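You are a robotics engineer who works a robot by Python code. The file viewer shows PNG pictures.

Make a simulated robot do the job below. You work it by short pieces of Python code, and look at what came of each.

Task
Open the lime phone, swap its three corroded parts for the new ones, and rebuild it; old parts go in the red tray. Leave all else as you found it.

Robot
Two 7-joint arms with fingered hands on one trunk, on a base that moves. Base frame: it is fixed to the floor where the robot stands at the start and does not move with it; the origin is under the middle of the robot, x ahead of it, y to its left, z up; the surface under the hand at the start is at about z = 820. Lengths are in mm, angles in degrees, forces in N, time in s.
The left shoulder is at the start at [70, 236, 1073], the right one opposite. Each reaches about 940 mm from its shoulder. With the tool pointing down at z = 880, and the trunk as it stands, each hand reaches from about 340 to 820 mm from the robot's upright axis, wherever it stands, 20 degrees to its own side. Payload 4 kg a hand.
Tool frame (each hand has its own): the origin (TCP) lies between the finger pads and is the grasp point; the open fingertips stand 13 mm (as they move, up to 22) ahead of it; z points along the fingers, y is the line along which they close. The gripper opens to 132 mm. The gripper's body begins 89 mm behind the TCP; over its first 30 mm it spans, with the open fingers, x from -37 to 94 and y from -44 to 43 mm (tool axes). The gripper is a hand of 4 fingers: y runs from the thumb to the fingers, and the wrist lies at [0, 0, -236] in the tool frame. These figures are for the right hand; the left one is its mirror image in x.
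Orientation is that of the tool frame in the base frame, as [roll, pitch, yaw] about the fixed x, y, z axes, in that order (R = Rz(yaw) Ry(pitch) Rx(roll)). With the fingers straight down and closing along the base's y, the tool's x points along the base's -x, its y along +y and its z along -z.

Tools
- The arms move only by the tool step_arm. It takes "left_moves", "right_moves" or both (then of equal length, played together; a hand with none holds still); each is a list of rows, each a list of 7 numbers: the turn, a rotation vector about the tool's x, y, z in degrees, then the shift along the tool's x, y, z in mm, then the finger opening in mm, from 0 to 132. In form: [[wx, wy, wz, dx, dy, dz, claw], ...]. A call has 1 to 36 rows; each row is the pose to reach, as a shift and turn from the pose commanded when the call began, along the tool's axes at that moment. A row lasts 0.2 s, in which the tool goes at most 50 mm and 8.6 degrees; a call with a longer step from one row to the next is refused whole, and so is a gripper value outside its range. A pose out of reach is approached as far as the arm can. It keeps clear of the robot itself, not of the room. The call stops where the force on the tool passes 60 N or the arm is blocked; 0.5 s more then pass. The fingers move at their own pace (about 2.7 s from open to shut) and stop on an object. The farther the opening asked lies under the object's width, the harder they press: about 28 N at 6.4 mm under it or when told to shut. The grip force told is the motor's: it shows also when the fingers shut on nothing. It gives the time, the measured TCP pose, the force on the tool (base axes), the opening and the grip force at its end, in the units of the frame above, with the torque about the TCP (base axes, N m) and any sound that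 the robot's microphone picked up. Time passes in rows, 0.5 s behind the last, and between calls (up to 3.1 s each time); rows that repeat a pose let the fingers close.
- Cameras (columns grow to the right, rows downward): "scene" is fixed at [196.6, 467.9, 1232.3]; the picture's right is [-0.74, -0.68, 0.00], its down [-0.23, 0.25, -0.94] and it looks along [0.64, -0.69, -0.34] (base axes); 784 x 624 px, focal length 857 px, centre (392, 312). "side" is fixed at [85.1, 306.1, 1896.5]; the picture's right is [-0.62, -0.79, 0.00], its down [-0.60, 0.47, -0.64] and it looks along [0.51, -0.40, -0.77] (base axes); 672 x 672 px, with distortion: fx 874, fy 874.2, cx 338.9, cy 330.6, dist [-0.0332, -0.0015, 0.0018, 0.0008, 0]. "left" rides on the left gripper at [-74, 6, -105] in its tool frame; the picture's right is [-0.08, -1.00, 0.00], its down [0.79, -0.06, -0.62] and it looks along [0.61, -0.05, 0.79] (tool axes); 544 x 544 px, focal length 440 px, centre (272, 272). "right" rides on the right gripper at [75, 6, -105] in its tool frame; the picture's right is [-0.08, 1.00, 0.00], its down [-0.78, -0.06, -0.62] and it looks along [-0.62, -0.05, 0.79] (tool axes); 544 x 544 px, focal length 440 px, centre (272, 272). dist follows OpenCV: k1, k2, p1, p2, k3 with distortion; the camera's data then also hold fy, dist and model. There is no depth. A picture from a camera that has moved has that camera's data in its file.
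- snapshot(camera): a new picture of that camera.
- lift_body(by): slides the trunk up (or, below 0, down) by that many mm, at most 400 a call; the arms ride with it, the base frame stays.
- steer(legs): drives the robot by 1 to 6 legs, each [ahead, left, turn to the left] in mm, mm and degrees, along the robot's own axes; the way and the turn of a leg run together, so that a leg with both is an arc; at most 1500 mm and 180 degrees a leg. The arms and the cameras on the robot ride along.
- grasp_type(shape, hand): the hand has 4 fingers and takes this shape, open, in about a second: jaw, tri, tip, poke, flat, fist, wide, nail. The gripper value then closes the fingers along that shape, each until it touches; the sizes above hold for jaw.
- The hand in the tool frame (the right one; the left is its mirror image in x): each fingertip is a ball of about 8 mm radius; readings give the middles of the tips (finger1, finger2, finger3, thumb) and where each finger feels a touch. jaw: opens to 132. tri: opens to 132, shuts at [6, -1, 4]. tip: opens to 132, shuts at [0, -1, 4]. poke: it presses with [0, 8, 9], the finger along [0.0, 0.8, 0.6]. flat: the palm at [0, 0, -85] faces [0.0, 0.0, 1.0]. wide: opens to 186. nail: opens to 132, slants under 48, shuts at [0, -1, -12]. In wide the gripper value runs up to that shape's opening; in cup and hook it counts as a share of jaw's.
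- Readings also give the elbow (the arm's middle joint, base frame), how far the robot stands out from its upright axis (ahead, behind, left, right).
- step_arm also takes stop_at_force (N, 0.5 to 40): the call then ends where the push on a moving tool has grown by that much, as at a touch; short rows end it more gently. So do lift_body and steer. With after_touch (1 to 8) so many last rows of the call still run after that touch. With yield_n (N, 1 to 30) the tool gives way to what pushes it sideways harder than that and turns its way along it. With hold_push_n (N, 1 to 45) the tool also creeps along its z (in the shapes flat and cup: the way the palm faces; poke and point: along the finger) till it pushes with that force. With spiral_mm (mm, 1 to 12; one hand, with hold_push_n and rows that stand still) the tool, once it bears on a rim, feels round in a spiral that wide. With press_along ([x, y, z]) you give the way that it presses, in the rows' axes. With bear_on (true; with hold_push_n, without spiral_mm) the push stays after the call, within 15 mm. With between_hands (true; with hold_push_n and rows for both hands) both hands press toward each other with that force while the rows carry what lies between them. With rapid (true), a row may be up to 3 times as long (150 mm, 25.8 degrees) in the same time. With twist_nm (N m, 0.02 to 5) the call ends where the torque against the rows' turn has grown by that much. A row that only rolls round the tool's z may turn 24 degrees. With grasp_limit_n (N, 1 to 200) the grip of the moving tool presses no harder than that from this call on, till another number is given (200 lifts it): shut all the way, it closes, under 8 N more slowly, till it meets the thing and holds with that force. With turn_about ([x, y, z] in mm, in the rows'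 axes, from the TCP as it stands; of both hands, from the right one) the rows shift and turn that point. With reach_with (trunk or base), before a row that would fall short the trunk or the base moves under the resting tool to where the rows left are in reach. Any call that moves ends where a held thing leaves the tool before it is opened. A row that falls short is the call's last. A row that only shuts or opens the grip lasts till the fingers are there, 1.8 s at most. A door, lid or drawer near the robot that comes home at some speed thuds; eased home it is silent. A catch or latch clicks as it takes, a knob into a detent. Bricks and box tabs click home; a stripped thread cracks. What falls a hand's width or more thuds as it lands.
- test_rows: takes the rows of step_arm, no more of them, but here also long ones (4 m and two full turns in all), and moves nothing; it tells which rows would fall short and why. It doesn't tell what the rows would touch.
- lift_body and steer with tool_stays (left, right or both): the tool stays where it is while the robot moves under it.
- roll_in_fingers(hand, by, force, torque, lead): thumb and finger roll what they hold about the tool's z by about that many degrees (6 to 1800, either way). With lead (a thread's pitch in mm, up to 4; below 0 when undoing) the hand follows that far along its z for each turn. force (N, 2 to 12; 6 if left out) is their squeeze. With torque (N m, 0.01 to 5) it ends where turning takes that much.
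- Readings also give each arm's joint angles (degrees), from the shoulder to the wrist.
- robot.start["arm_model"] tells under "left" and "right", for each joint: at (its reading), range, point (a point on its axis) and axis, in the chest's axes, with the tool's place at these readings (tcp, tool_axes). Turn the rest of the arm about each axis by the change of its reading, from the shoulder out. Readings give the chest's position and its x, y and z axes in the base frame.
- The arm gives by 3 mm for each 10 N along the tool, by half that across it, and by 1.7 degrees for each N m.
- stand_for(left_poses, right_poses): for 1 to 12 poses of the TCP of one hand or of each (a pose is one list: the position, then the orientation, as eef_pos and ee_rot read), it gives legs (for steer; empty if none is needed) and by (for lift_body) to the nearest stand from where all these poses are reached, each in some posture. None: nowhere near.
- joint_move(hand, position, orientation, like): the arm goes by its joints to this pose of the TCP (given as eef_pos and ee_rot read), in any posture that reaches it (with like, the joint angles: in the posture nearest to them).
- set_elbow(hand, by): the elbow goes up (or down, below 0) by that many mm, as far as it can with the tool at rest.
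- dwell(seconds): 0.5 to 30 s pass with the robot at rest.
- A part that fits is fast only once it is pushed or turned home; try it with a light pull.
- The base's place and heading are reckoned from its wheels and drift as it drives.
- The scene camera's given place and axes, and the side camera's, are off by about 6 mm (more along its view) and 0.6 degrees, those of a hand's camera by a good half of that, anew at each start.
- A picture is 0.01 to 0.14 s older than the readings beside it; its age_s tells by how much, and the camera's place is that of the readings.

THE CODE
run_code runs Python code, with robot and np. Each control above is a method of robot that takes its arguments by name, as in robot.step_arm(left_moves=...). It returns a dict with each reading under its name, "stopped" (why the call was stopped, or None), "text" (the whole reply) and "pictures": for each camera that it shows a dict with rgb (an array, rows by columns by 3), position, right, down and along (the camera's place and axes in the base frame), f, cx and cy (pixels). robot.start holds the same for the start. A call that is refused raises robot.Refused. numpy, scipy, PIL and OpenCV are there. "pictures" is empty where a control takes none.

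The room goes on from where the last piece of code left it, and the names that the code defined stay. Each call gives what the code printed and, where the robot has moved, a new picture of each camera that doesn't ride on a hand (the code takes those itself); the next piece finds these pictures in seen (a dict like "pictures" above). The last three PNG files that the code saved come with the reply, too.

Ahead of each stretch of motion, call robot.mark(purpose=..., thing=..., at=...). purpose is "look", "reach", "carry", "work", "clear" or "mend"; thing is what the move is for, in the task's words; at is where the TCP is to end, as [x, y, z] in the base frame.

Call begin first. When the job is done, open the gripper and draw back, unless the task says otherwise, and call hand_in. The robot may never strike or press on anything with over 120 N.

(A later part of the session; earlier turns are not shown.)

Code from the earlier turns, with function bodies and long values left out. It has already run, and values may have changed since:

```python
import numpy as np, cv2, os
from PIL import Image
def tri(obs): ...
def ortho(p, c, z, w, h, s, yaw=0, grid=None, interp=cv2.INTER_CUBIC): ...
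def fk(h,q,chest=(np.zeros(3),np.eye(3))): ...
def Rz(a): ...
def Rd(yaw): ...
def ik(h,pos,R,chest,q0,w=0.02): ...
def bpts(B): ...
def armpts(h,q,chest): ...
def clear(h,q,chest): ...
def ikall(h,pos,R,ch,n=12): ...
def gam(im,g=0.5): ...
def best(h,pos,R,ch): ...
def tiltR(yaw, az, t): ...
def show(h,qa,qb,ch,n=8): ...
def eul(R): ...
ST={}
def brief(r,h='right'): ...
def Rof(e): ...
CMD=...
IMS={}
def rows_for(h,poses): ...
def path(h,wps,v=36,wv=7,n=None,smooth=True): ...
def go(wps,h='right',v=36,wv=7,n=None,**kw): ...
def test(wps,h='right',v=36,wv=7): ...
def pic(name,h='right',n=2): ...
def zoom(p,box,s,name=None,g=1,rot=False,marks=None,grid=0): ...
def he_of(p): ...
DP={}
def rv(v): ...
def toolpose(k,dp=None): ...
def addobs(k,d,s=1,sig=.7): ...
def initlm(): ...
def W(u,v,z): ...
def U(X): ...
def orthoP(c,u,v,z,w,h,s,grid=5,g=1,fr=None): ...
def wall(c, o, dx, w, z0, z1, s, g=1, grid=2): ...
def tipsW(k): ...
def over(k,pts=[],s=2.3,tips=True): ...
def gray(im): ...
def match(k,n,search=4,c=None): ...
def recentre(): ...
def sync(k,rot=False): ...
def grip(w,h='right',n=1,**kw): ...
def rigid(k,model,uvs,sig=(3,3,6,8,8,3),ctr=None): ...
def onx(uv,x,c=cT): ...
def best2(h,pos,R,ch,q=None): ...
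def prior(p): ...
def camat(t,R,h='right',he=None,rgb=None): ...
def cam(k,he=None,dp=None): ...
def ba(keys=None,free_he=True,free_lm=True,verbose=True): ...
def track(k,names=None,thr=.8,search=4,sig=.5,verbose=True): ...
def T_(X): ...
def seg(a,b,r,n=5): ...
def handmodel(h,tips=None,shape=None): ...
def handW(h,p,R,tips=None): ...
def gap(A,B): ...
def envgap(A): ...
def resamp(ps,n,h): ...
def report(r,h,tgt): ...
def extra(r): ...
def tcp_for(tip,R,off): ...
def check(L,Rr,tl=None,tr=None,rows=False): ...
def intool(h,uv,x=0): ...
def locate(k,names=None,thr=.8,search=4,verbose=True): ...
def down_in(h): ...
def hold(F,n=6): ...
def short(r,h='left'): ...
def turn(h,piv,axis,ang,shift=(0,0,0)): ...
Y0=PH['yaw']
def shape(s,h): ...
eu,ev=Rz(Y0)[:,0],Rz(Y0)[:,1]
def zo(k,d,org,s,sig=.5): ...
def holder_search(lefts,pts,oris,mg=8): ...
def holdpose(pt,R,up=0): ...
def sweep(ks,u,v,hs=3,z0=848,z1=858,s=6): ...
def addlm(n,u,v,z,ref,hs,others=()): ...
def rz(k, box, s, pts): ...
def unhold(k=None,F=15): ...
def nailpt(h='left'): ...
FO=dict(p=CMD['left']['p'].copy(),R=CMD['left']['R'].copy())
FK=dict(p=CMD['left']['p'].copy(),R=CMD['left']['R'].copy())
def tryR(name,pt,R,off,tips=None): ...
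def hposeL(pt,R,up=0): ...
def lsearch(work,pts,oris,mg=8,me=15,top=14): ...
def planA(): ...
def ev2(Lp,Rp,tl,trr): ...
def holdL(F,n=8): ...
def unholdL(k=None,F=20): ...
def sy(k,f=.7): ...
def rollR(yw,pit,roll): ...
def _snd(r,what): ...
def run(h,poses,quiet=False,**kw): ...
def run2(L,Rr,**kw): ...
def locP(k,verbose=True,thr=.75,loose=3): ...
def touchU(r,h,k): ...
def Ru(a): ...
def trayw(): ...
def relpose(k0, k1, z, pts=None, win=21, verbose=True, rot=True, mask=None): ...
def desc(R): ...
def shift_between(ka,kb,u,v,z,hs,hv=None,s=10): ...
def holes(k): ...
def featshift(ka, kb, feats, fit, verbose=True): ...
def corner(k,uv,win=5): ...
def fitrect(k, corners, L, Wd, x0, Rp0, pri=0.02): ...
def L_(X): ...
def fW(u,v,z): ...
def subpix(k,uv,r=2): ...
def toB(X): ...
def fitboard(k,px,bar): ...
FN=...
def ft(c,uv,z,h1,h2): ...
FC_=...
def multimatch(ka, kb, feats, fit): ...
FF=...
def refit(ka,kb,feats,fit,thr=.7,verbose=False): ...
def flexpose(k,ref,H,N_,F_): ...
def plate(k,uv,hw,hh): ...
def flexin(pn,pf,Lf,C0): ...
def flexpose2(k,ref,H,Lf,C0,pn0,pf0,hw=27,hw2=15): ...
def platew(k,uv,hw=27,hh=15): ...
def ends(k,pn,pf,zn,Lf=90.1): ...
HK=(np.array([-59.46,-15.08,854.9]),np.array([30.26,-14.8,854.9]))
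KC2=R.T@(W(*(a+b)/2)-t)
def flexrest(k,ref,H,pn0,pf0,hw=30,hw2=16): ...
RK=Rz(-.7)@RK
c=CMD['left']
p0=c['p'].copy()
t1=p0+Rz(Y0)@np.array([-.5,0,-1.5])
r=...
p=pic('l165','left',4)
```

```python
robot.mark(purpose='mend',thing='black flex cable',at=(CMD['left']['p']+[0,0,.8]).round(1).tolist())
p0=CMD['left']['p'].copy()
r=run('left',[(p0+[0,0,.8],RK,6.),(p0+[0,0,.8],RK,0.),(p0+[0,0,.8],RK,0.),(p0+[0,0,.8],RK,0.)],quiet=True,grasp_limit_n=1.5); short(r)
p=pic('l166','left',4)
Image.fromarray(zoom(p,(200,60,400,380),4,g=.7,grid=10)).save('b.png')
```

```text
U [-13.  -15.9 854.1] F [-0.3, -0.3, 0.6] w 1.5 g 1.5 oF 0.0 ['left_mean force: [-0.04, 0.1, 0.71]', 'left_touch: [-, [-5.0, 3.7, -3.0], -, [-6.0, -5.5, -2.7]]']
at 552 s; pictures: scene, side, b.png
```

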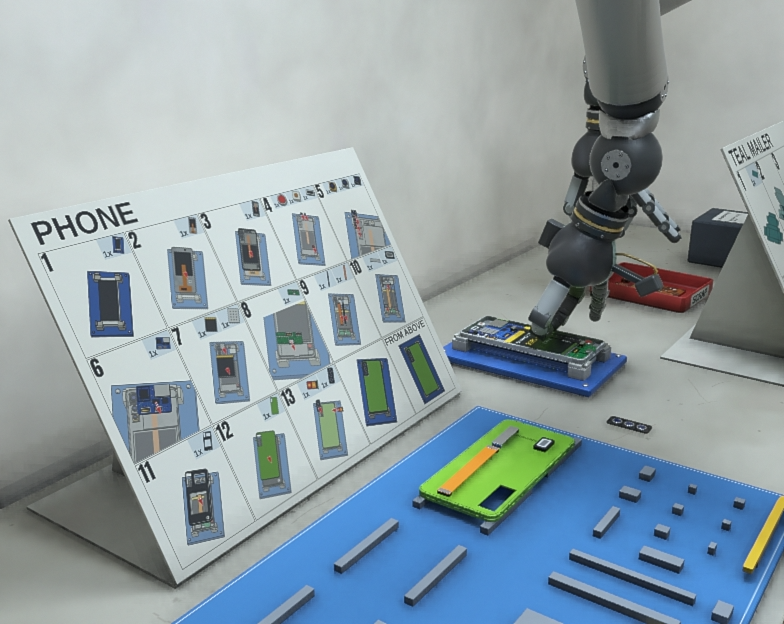

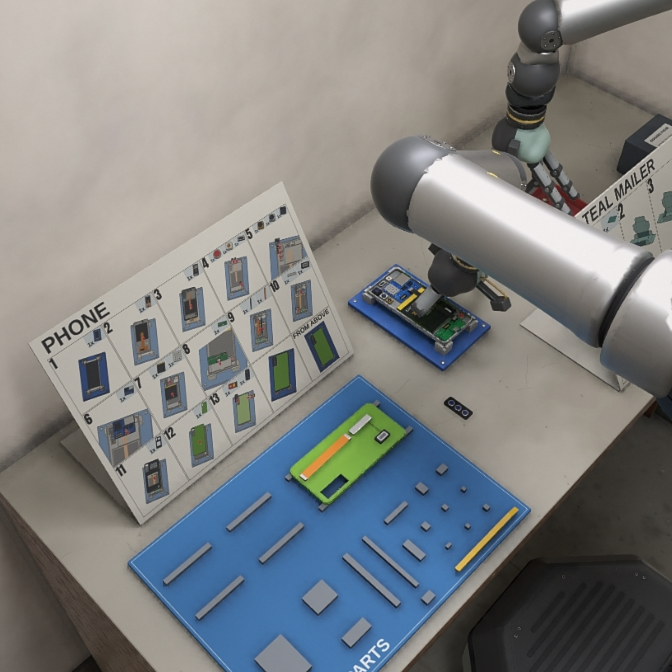

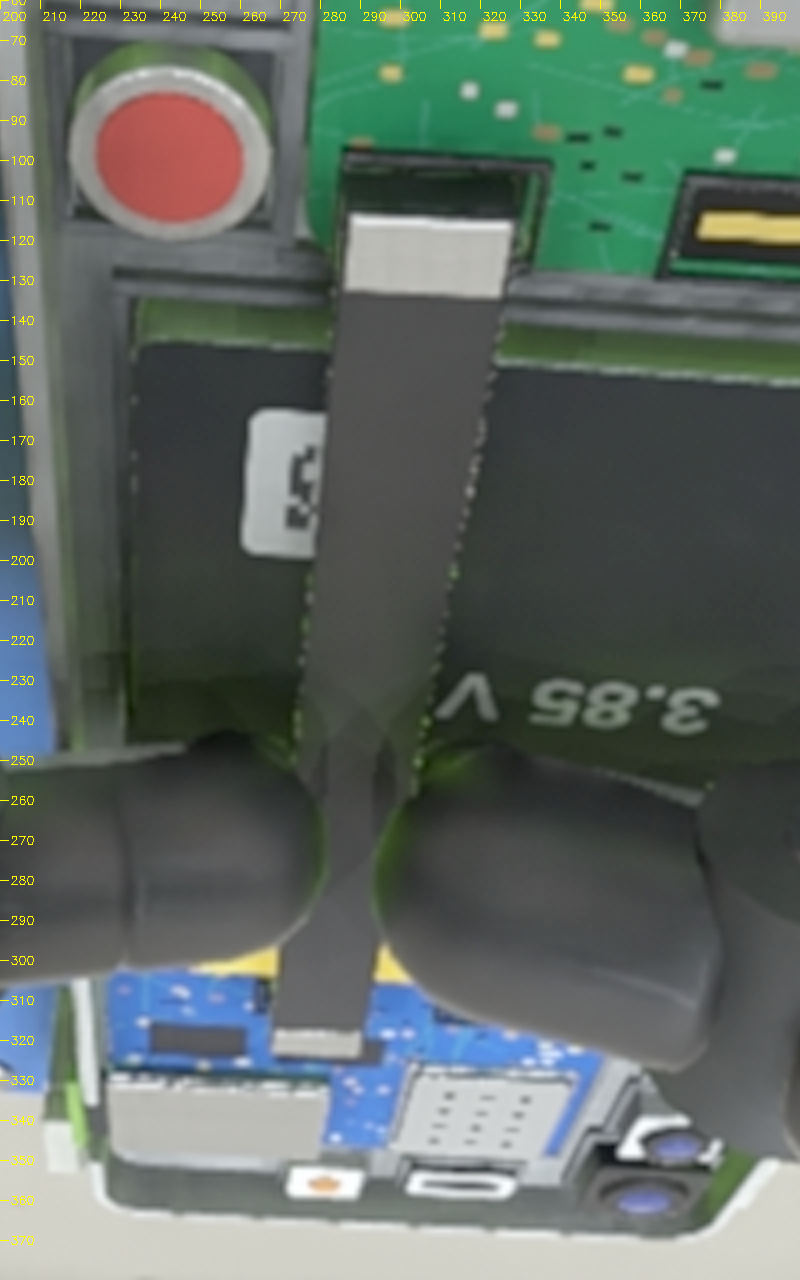

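```python
flexrest('l167','l71',HK,(307,123),(279,321))
```

```text
l167 [306.4 123.4] [278.7 320.3] tool [-11.46 -15.79 854.13]
854.9 near [ 0.63 -0.44] far [2.72 0.76]
855.3 near [ 0.3  -0.49] far [1.89 0.71]
855.7 near [-0.02 -0.54] far [1.06 0.65]
856.1 near [-0.35 -0.59] far [0.23 0.59]
at 552 s; pictures: a.png
```

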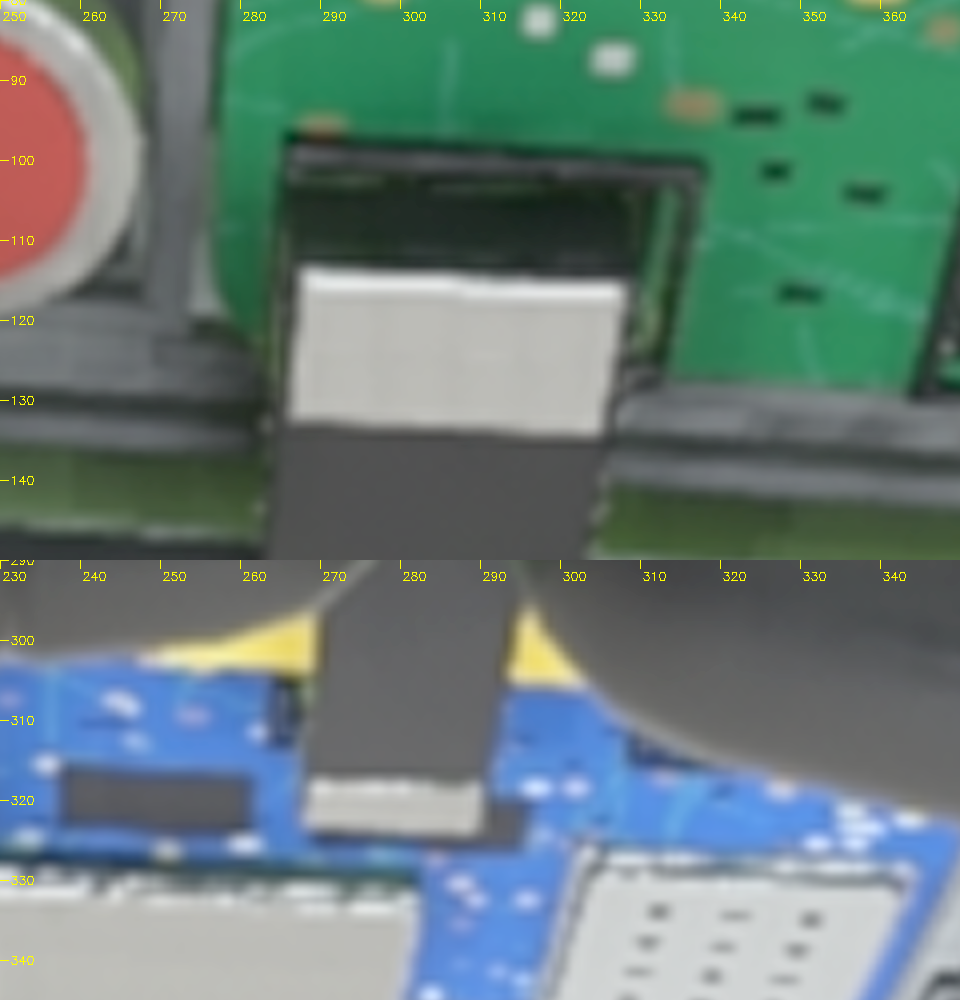

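```python
robot.mark(purpose='carry',thing='black flex cable',at=CMD['left']['p'].round(1).tolist())
p0=CMD['left']['p'].copy(); R0=CMD['left']['R'].copy()
G=p0+R0@np.array([-5.5,-.9,-2.9])
R1=Rz(-.75)@R0; p1=G-R1@np.array([-5.5,-.9,-2.9])
r=run('left',[(p1,R1,0.),(p1,R1,0.)],quiet=True); short(r)
flexrest('l168','l71',HK,(308,123),(279,321))
```

```text
U [-12.6 -15.9 854.2] F [-0.5, 0.5, 0.2] w 1.5 g 1.4 oF -0.2 ['left_touch: [-, [-5.3, 4.2, -2.3], -, [-6.4, -5.5, -3.4]]']
l168 [303.  122.9] [280.4 320.2] tool [-11.73 -16.08 855.03]
854.9 near [ 1.14 -0.61] far [3.84 0.51]
855.3 near [ 0.81 -0.64] far [3.02 0.47]
855.7 near [ 0.49 -0.68] far [2.2  0.42]
856.1 near [ 0.17 -0.72] far [1.38 0.38]
at 552 s; pictures: scene, side, a.png
```

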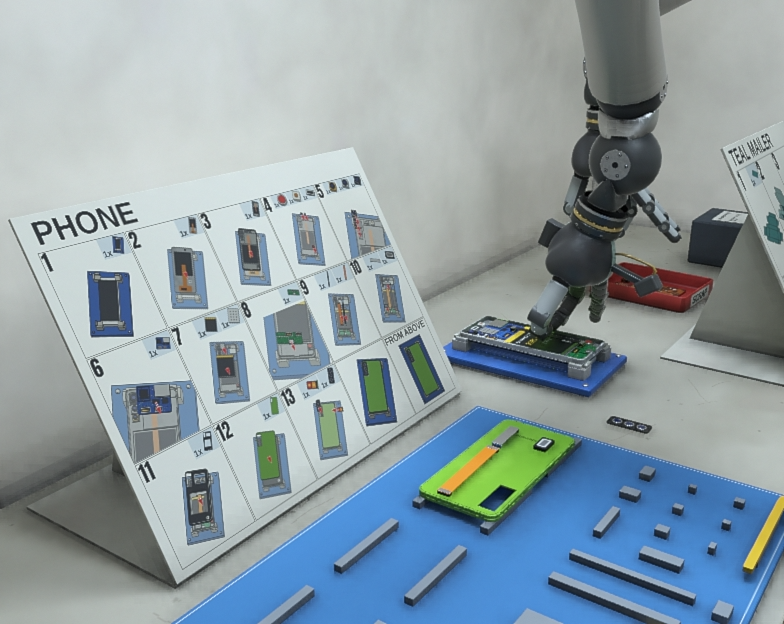

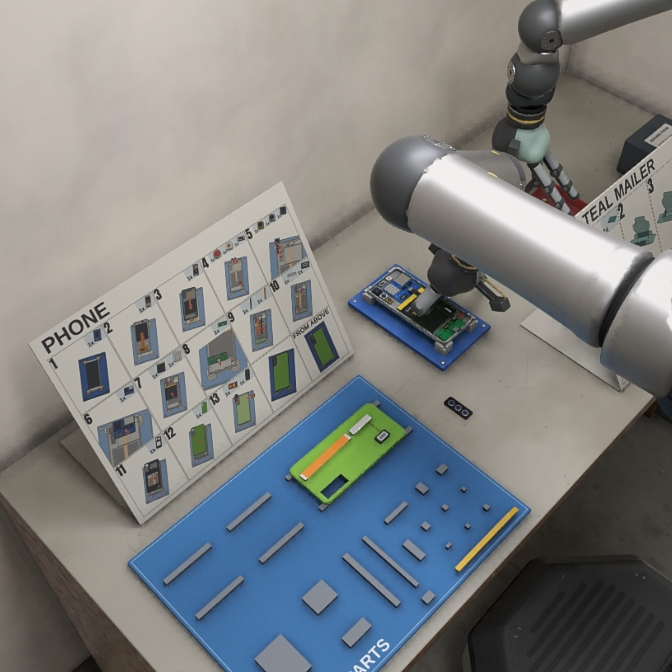

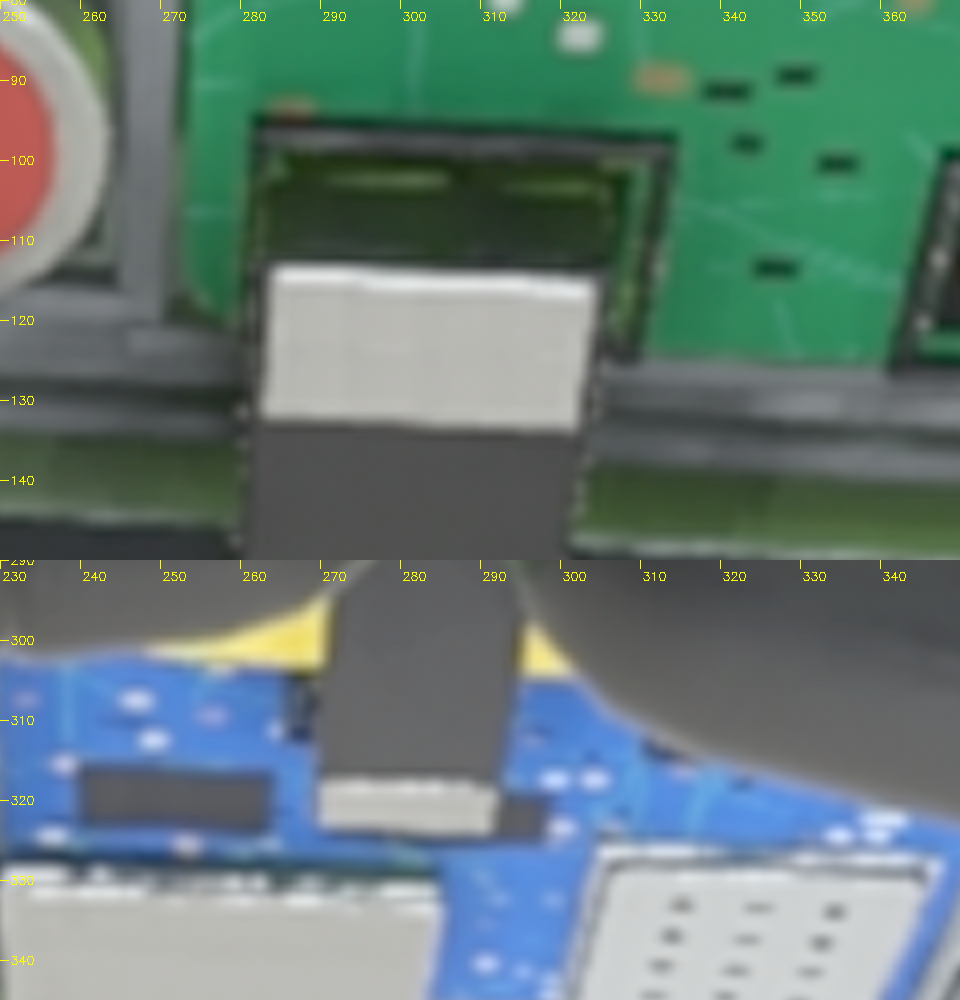

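```python
robot.mark(purpose='work',thing='black flex cable',at=(CMD['left']['p']+[0,0,-1]).round(1).tolist())
p0=CMD['left']['p'].copy(); R0=CMD['left']['R'].copy()
r=run('left',[(p0+ev*.25,R0,0.),(p0+ev*.5,R0,0.),(p0+ev*.5,R0,0.),(p0+ev*.5,R0,0.)],quiet=True,hold_push_n=1,press_along=down_in('left')); short(r)
flexrest('l169','l71',HK,(304,123),(280,321))
```

```text
U [-12.1 -15.1 853.7] F [-0.6, -0.3, 1.9] w 1.5 g 1.6 oF 0.1 ['left_mean force: [-0.22, -0.46, 1.36]', 'left_touch: [-, [-5.4, 4.4, -2.7], -, [-5.6, -5.0, -3.2]]']
l169 [303.4 121.7] [280.1 321.9] tool [-11.93 -15.54 854.68]
854.9 near [ 0.36 -0.04] far [4.36 0.99]
855.3 near [ 0.04 -0.08] far [3.54 0.94]
855.7 near [-0.28 -0.11] far [2.71 0.9 ]
856.1 near [-0.6  -0.15] far [1.88 0.85]
at 553 s; pictures: scene, side, a.png
```

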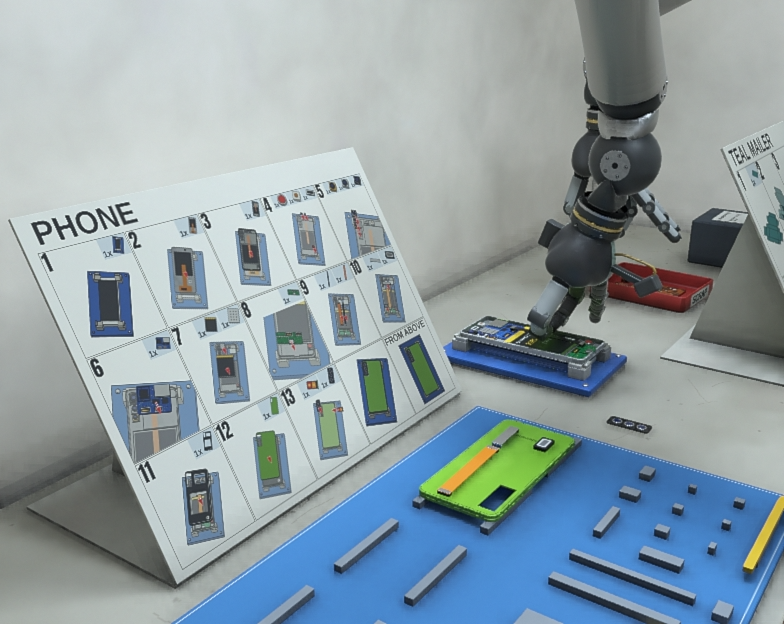

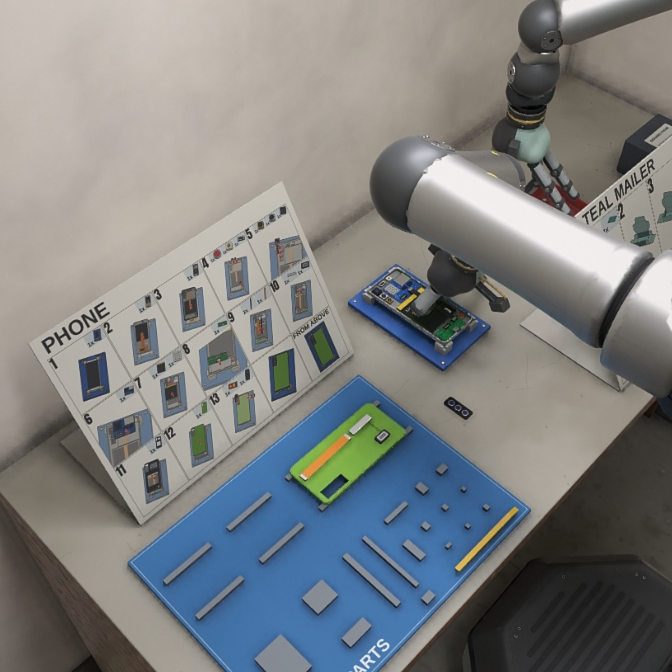

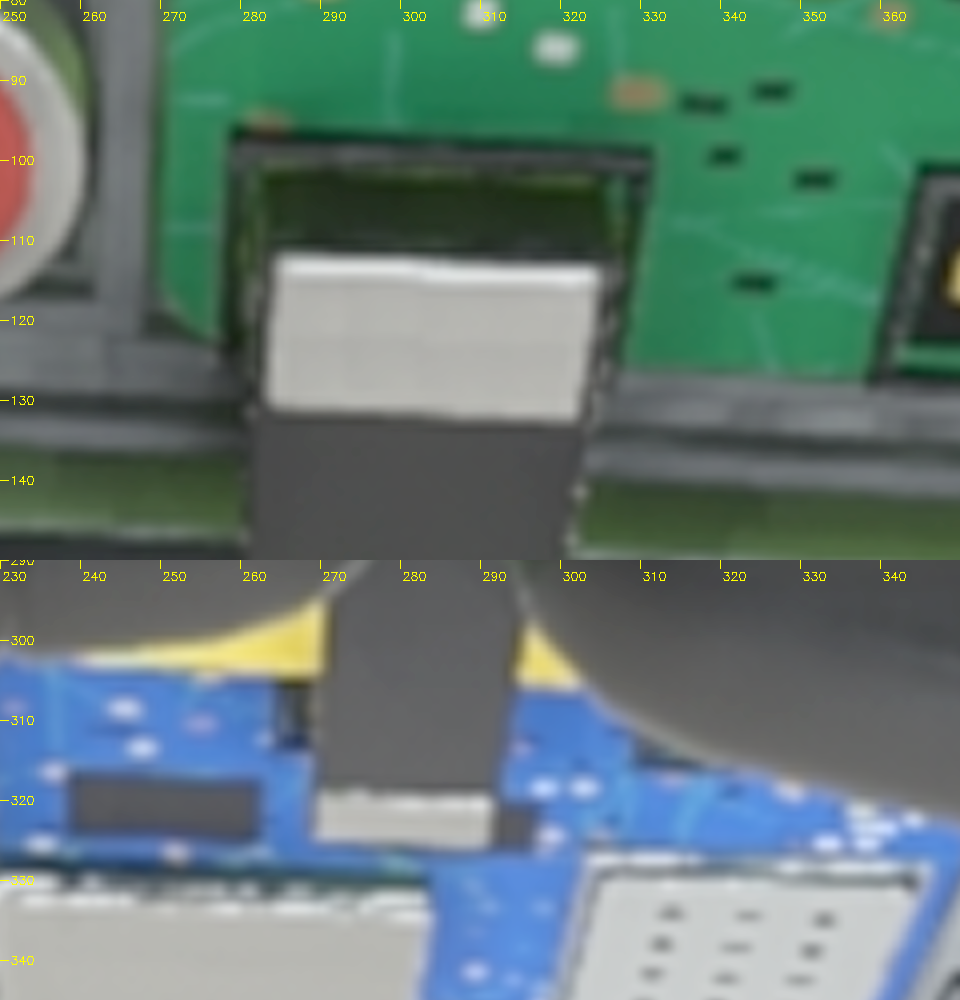

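```python
p0=CMD['left']['p'].copy(); R0=CMD['left']['R'].copy()
r=run('left',[(p0-ev*.25-eu*.05,R0,0.),(p0-ev*.5-eu*.1,R0,0.),(p0-ev*.5-eu*.1,R0,0.),(p0-ev*.5-eu*.1,R0,0.),(p0-ev*.5-eu*.1,R0,0.)],quiet=True,hold_push_n=2,press_along=down_in('left')); short(r)
flexrest('l170','l71',HK,(304,122),(280,321))
```

```text
!!!! heard: snap
U [-13.3 -15.5 852. ] F [-0.6, 0.6, 1.2] w 1.4 g 1.8 oF -0.6 ['left_mean force: [0.84, -0.27, 1.08]', 'left_touch: [-, [-5.2, 4.3, -2.8], -, [-5.1, -5.0, -3.1]]', 'heard: snap']
l170 [304.4 124.6] [279.6 319.4] tool [-12.18 -16.03 853.74]
854.9 near [ 0.07 -0.34] far [0.07 0.06]
855.3 near [-0.26 -0.38] far [-0.75  0.01]
855.7 near [-0.58 -0.42] far [-1.56 -0.03]
856.1 near [-0.91 -0.46] far [-2.38 -0.08]
at 555 s; pictures: scene, side, a.png
```

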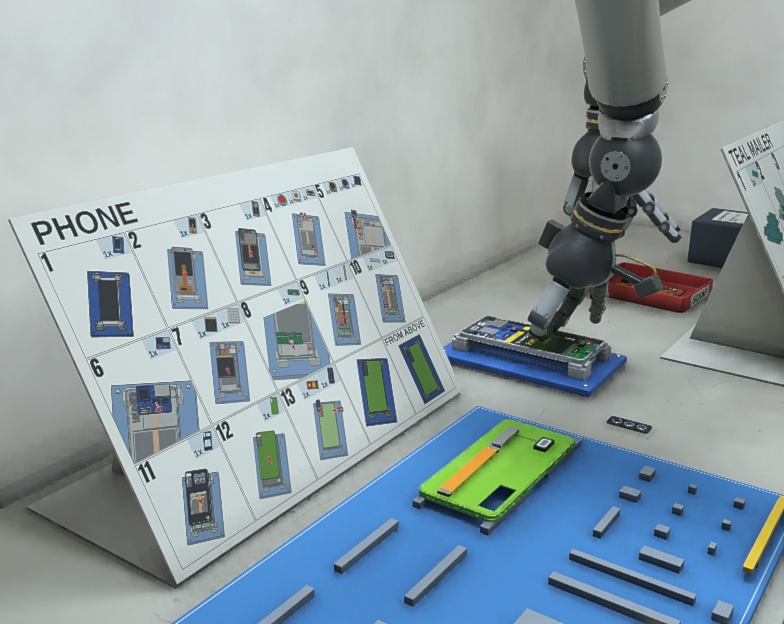

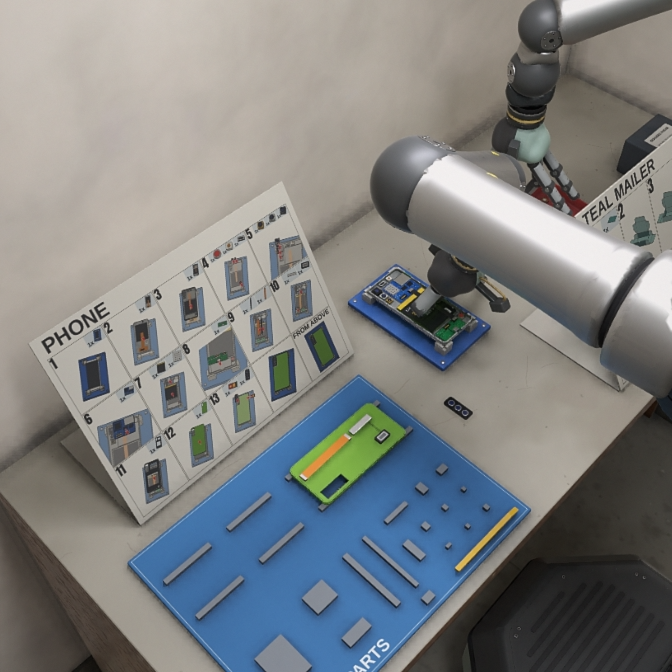

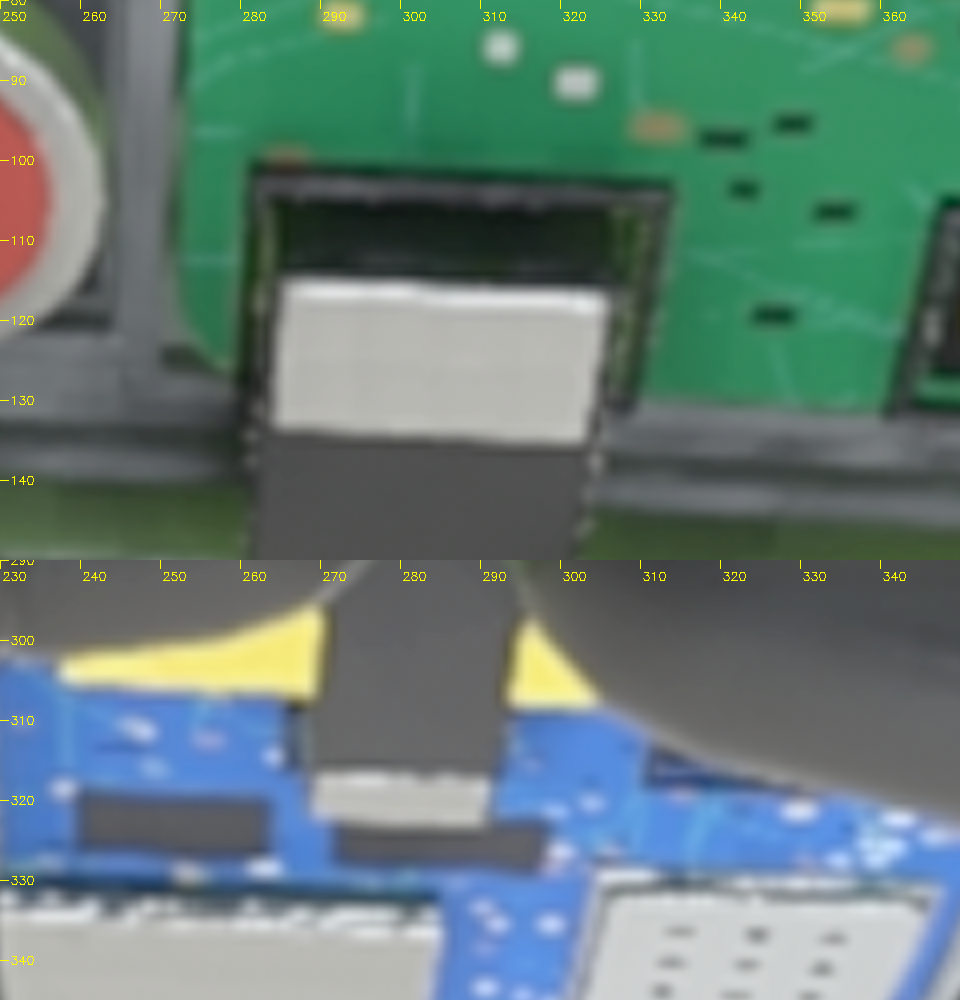

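```python
robot.mark(purpose='work',thing='black flex cable',at=(CMD['left']['p']+[0,0,2.5]).round(1).tolist())
p0=CMD['left']['p'].copy(); R0=CMD['left']['R'].copy()
r=run('left',[(p0+[0,0,1.5],R0,0.),(p0+[0,0,2.6],R0,0.),(p0+[0,0,2.6],R0,0.),(p0+[0,0,2.6],R0,0.)],quiet=True); short(r)
flexrest('l171','l71',HK,(304,124),(280,319))
```

```text
L t 555.7 U [-11.8 -15.6 854.9] err [1.5 0.1 0.3] [0.1 0.2 0.2] F [0.1, 0.0, 0.1] M [0.0, 0.01, 0.0] w 0.0 g 1.1 q [88, 1, -124, 88, -54, -20, 85] clr 68
   >> left_mean force: [-0.08, 0.76, 0.31]
   >> right_mean force: [-0.02, -0.02, 0.26]
   >> stopped in row 4 (left hand): the held thing left the tool; the commanded pose is now the measured one
U [-11.8 -15.6 854.9] F [0.1, 0.0, 0.1] w 0.0 g 1.1 oF 0.5 ['left_mean force: [-0.08, 0.76, 0.31]', 'stopped in row 4 (left hand): the held thing left the tool; the commanded pose is now the measured one']
l171 [304.1 119. ] [279.6 316. ] tool [-11.94 -16.   855.14]
854.9 near [ 0.05 -0.37] far [0.25 0.06]
855.3 near [-0.27 -0.41] far [-0.55  0.02]
855.7 near [-0.59 -0.45] far [-1.35 -0.02]
856.1 near [-0.9  -0.49] far [-2.15 -0.07]
at 556 s; pictures: scene, side, a.png
```

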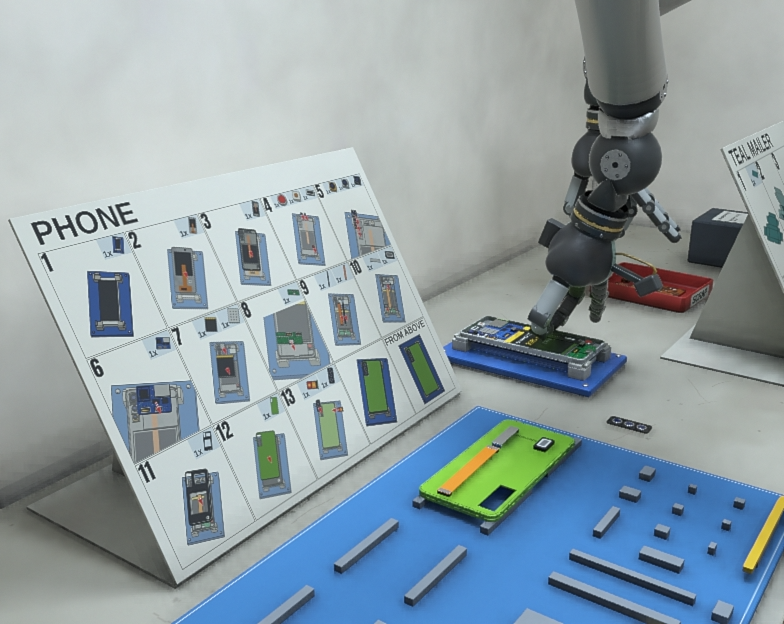

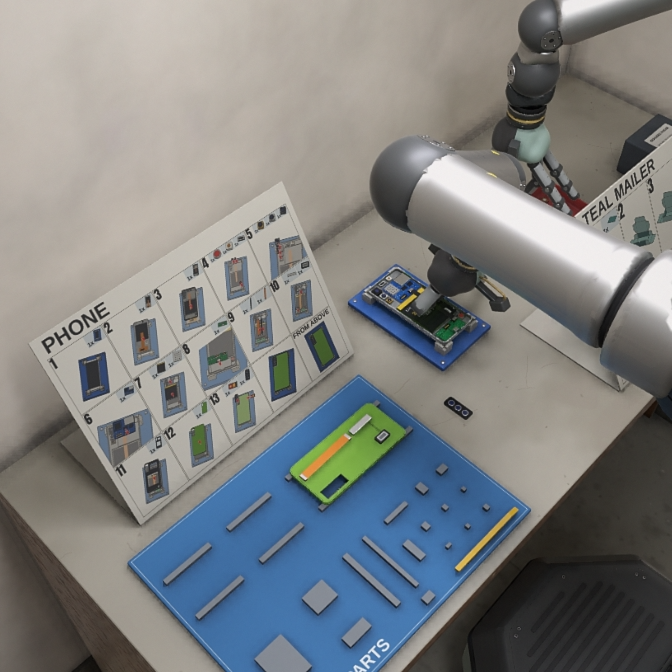

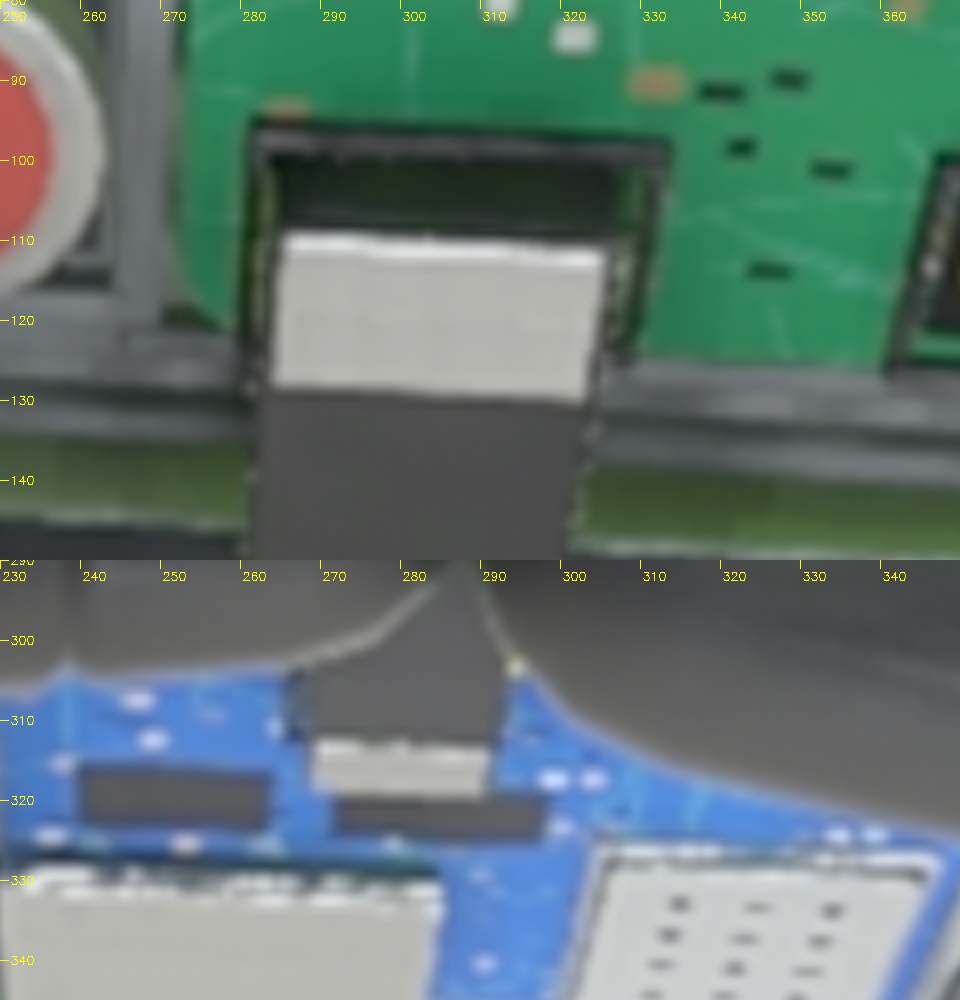

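```python
def sheet(ks,s=1,cols=2,box=(0,0,544,544),g=.8):
    ims=[]
    for k in ks:
        im=zoom(IMS[k],box,s,g=g); cv2.putText(im,k,(5,im.shape[0]-8),0,.7,(255,0,0),2); ims.append(im)
    while len(ims)%cols: ims.append(ims[0]*0)
    return np.vstack([np.hstack(ims[i:i+cols]) for i in range(0,len(ims),cols)])
Image.fromarray(sheet(['l60','l64','l69','l70'])).save('a.png')
for k in ['l%d'%i for i in range(56,72)]+['l%d'%i for i in range(146,166)]:
    if k in IMS: print(k,U(toolpose(k)[0]).round(1),U(IMS[k]['meas'][0]).round(1),IMS[k]['tips'][[1,3]].round(1).tolist(),k in DP)
print(FO,FK)
```

```text
l56 [-14.1   3.1 851.5] [-14.1   3.7 850.6] [[-0.5, 12.9, -11.0], [0.2, -15.2, -12.1]] True
l57 [-13.8   3.  851.5] [-13.9   3.5 850.7] [[-0.3, 11.7, -10.9], [0.2, -13.6, -12.2]] True
l58 [-13.8   3.  851.5] [-13.9   3.5 850.7] [[-0.3, 11.7, -10.9], [0.2, -13.6, -12.2]] True
l59 [-13.3   2.7 854.9] [-13.9   2.2 853.8] [[-0.3, 4.7, -12.4], [0.5, -9.0, -13.9]] True
l60 [ -7.9   2.5 854. ] [ -7.2   1.7 853.8] [[0.2, 12.6, -11.2], [-0.1, -14.0, -12.1]] True
l61 [ -7.3   3.3 852.5] [ -7.6   3.5 851.2] [[-0.3, 13.5, -11.0], [-0.6, -15.1, -12.4]] True
l62 [ -7.4   3.6 852.3] [ -7.7   3.7 850.9] [[-0.4, 11.2, -11.4], [0.0, -13.4, -13.0]] True
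l63 [ -8.4   4.1 855.4] [ -7.2   3.5 854.9] [[0.1, 6.3, -11.4], [0.0, -9.3, -11.8]] True
l64 [ -7.9   3.3 852.8] [ -7.6   2.5 852.6] [[-0.2, 10.5, -11.4], [-0.2, -13.2, -12.1]] True
l65 [ -7.5   2.6 854.4] [ -8.1   3.  853.9] [[-0.2, 10.5, -11.4], [-0.1, -12.9, -11.7]] True
l66 [ -7.5   2.6 854.4] [ -8.1   3.  853.9] [[-0.2, 10.5, -11.4], [-0.1, -12.9, -11.7]] True
l67 [ -8.2   2.5 860.1] [ -7.6   2.4 859. ] [[-0.3, 9.5, -10.7], [-0.1, -12.9, -11.7]] True
l68 [-83.4 309.6 849.8] [-81.7 309.3 849.1] [[-0.3, 10.1, -9.5], [-0.4, -12.0, -12.8]] False
l69 [-84.5 311.8 844.2] [-84.4 312.5 843.8] [[-0.3, 10.1, -9.5], [-0.2, -12.1, -11.4]] False
l70 [-85.5 310.7 854.2] [-85.1 311.5 853.5] [[0.1, 14.3, -9.9], [0.1, -14.1, -12.4]] False
l71 [ -8.3 -19.3 861.3] [ -8.6 -19.5 861.3] [[0.1, 14.3, -9.9], [0.1, -14.1, -12.4]] True
l146 [-108.8  306.5  853.9] [-108.3  308.3  851.9] [[0.3, 11.6, -10.2], [0.0, -14.2, -12.0]] True
l147 [-106.7  307.7  842.7] [-106.1  308.7  841.8] [[0.3, 10.9, -11.0], [0.5, -13.0, -12.5]] True
l148 [-106.1  306.1  843.6] [-105.6  304.9  842.5] [[0.3, 10.9, -11.0], [0.5, -13.0, -12.5]] True
l149 [-106.3  306.1  843.6] [-105.8  304.9  842.4] [[0.5, 9.3, -10.3], [-0.5, -10.5, -11.9]] True
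l150 [-105.1  306.1  855.6] [-104.1  306.2  854.6] [[0.5, 9.3, -10.3], [-0.5, -10.5, -11.9]] False
l151 [-10.6 -15.4 863.4] [-11.1 -15.1 862.7] [[0.5, 9.3, -10.3], [-0.5, -10.5, -11.9]] True
l152 [ -8.7 -17.2 856.2] [-10.3 -17.2 855.7] [[0.5, 9.3, -10.3], [-0.5, -10.5, -11.9]] True
l153 [-11.3 -15.4 854.5] [-11.2 -15.2 853.7] [[0.5, 9.3, -10.3], [-0.5, -10.5, -11.9]] True
l154 [-10.7 -15.2 854.7] [-10.7 -15.  854. ] [[0.5, 9.3, -10.3], [-0.5, -10.5, -11.9]] True
l155 [-11.9 -15.4 854.9] [-11.3 -15.4 854. ] [[0.5, 9.3, -10.3], [-0.5, -10.5, -11.9]] True
l156 [-11.8 -16.9 853.8] [-11.9 -17.6 852.7] [[0.5, 9.3, -10.3], [0.2, -11.9, -11.9]] True
l157 [-11.6 -16.2 853.8] [-12.3 -16.9 853.1] [[0.5, 9.3, -10.3], [0.2, -11.9, -11.9]] True
l158 [-12.1 -16.7 855.4] [-13.1 -16.1 854.3] [[0.5, 9.3, -10.3], [0.2, -11.9, -11.9]] True
l159 [-11.7 -15.8 855.3] [-12.4 -15.7 855. ] [[-0.2, 8.6, -9.9], [-0.2, -10.4, -11.9]] True
l160 [-12.8 -15.5 856.5] [-13.  -15.8 855.6] [[-0.2, 8.6, -9.9], [-0.2, -10.4, -11.9]] True
l161 [-11.5 -15.2 855.6] [-12.1 -16.9 854.9] [[0.0, 10.5, -11.1], [-0.2, -10.4, -11.9]] True
l162 [-11.9 -15.7 855.7] [-12.6 -17.3 855. ] [[0.2, 10.2, -9.7], [0.0, -13.2, -11.8]] True
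l163 [-11.4 -15.8 855.8] [-11.7 -15.5 854.3] [[0.5, 5.8, -9.6], [-0.2, -9.2, -12.0]] True
l164 [-12.  -15.1 853.1] [-11.9 -14.5 853.4] [[-0.6, 11.2, -10.6], [0.1, -12.1, -13.6]] True
l165 [-12.8 -15.1 853.2] [-11.9 -14.5 853.4] [[-0.6, 11.2, -10.6], [0.1, -12.1, -13.6]] False
{'p': array([614.3, -86.6, 843.8]), 'R': array([[-0.14,  0.99, -0.05],
       [ 0.93,  0.15,  0.34],
       [ 0.34, -0.  , -0.94]])} {'p': array([593.7, -94.2, 844.2]), 'R': array([[-0.14,  0.99, -0.05],
       [ 0.93,  0.15,  0.34],
       [ 0.34, -0.  , -0.94]])}
at 556 s; pictures: a.png
```

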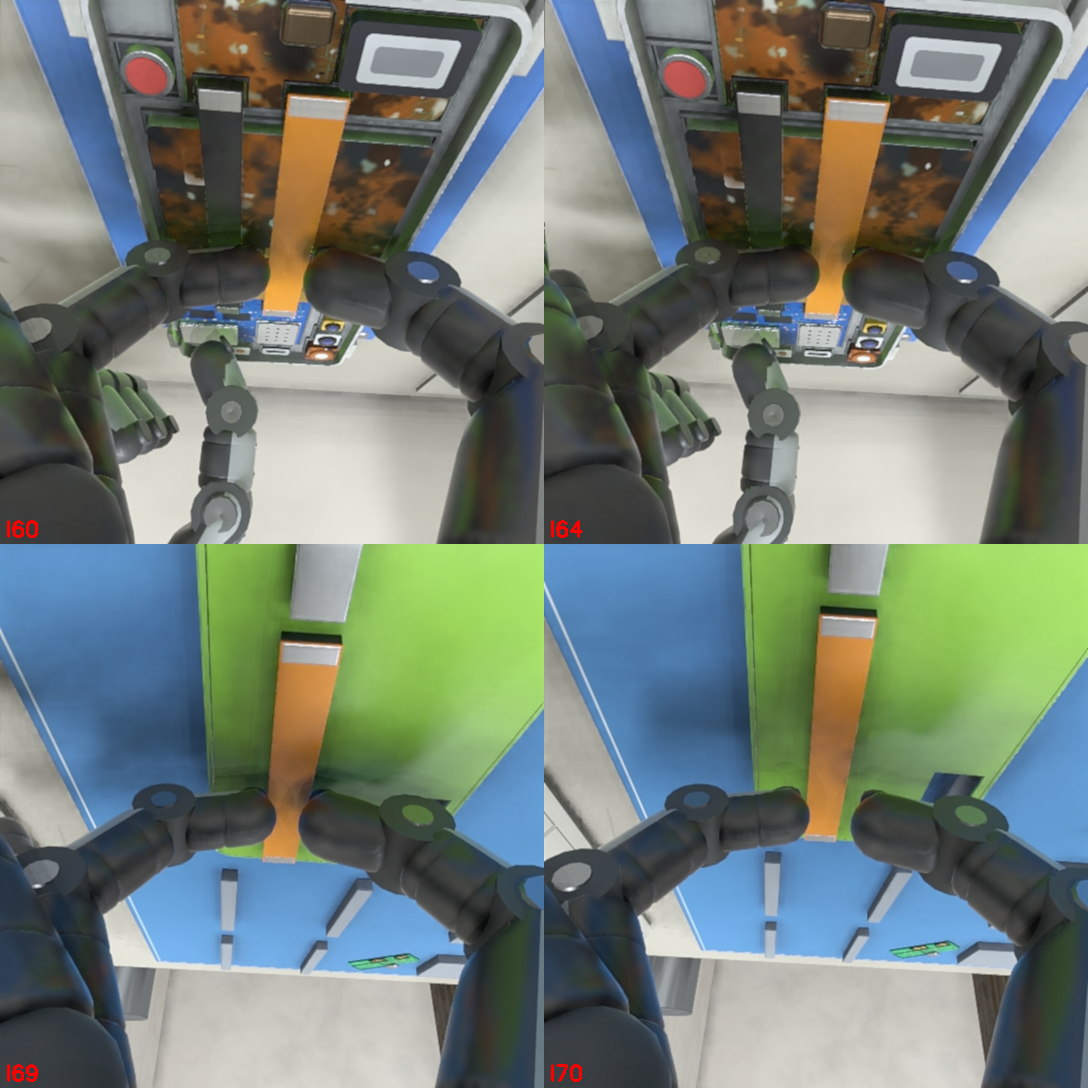

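```python
print(FF); print(FN); print(FC_)
Image.fromarray(np.vstack([np.hstack([zoom(IMS[k],(260,75,380,135),4,g=.8,grid=10) for k in ['l56','l60']]),np.hstack([zoom(IMS[k],(230,285,350,345),4,g=.8,grid=10) for k in ['l56','l60']]),np.hstack([zoom(IMS[k],(260,75,380,135),4,g=.8,grid=10) for k in ['l61','l63']]),np.hstack([zoom(IMS[k],(230,285,350,345),4,g=.8,grid=10) for k in ['l61','l63']])])).save('a.png')
Image.fromarray(sheet(['l146','l147','l149','l150'])).save('b.png')
```

```text
{'vb': (-61.8, -29.2, 853.6, 5.5, 5.5), 'ko': (-59.4, 4.2, 852.4, 2.0, 6), 'rimc': (-53, -31.5, 851.3, 2.5, 2.5), 'ep': (75, 5.8, 852.8, 5, 7), 'holes': (58, 4, 852.75, 6, 7), 'simc': (49, -33, 854.2, 4, 4), 'wallL': (77, 31, 855.4, 3.5, 4)}
{'n1': (-81, 5, 855.4, 2.5, 2.5), 'n2': (-81, -5, 855.4, 2.5, 2.5), 'cL': (-77, 33, 855.4, 5, 4.5), 'cR': (-77, -33, 855.4, 5, 4.5), 'S1': (-93.1, 52.1, 833.1, 6, 6), 'S2': (-93.2, -52.6, 833, 6, 6), 'c3': (41.3, 26, 855.5, 5, 5), 'KB': (31.2, -14.9, 852.5, 4, 6), 'KO': (31.2, 4, 852.5, 4, 7), 'txt': (-4, 0, 854.1, 7, 10), 'fc': (74.5, -9.5, 853.5, 6, 6)}
{'kn': (np.float64(-106.23604892474606), np.float64(257.11089788072763), 846.0, 6, 4), 'on': (np.float64(-84.45316056892149), np.float64(260.04924658597264), 846.0, 8, 4), 'br': (np.float64(-84.24919078682633), np.float64(252.98873415854786), 845.0, 7, 3), 'kf': (np.float64(-108.9758285563405), np.float64(347.9769380173526), 846.0, 6, 6), 'of': (np.float64(-86.22481469139487), np.float64(350.2566872478959), 846.5, 8, 6), 'b1': (np.float64(-67.13453263939499), np.float64(393.7332743134902), 835, 6, 8), 'b2': (np.float64(-130.61619916216384), np.float64(395.7829977117778), 835, 6, 8), 'b3': (np.float64(-62.56817145314273), np.float64(473.55503368032487), 835, 6, 12)}
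at 556 s; pictures: a.png, b.png
```

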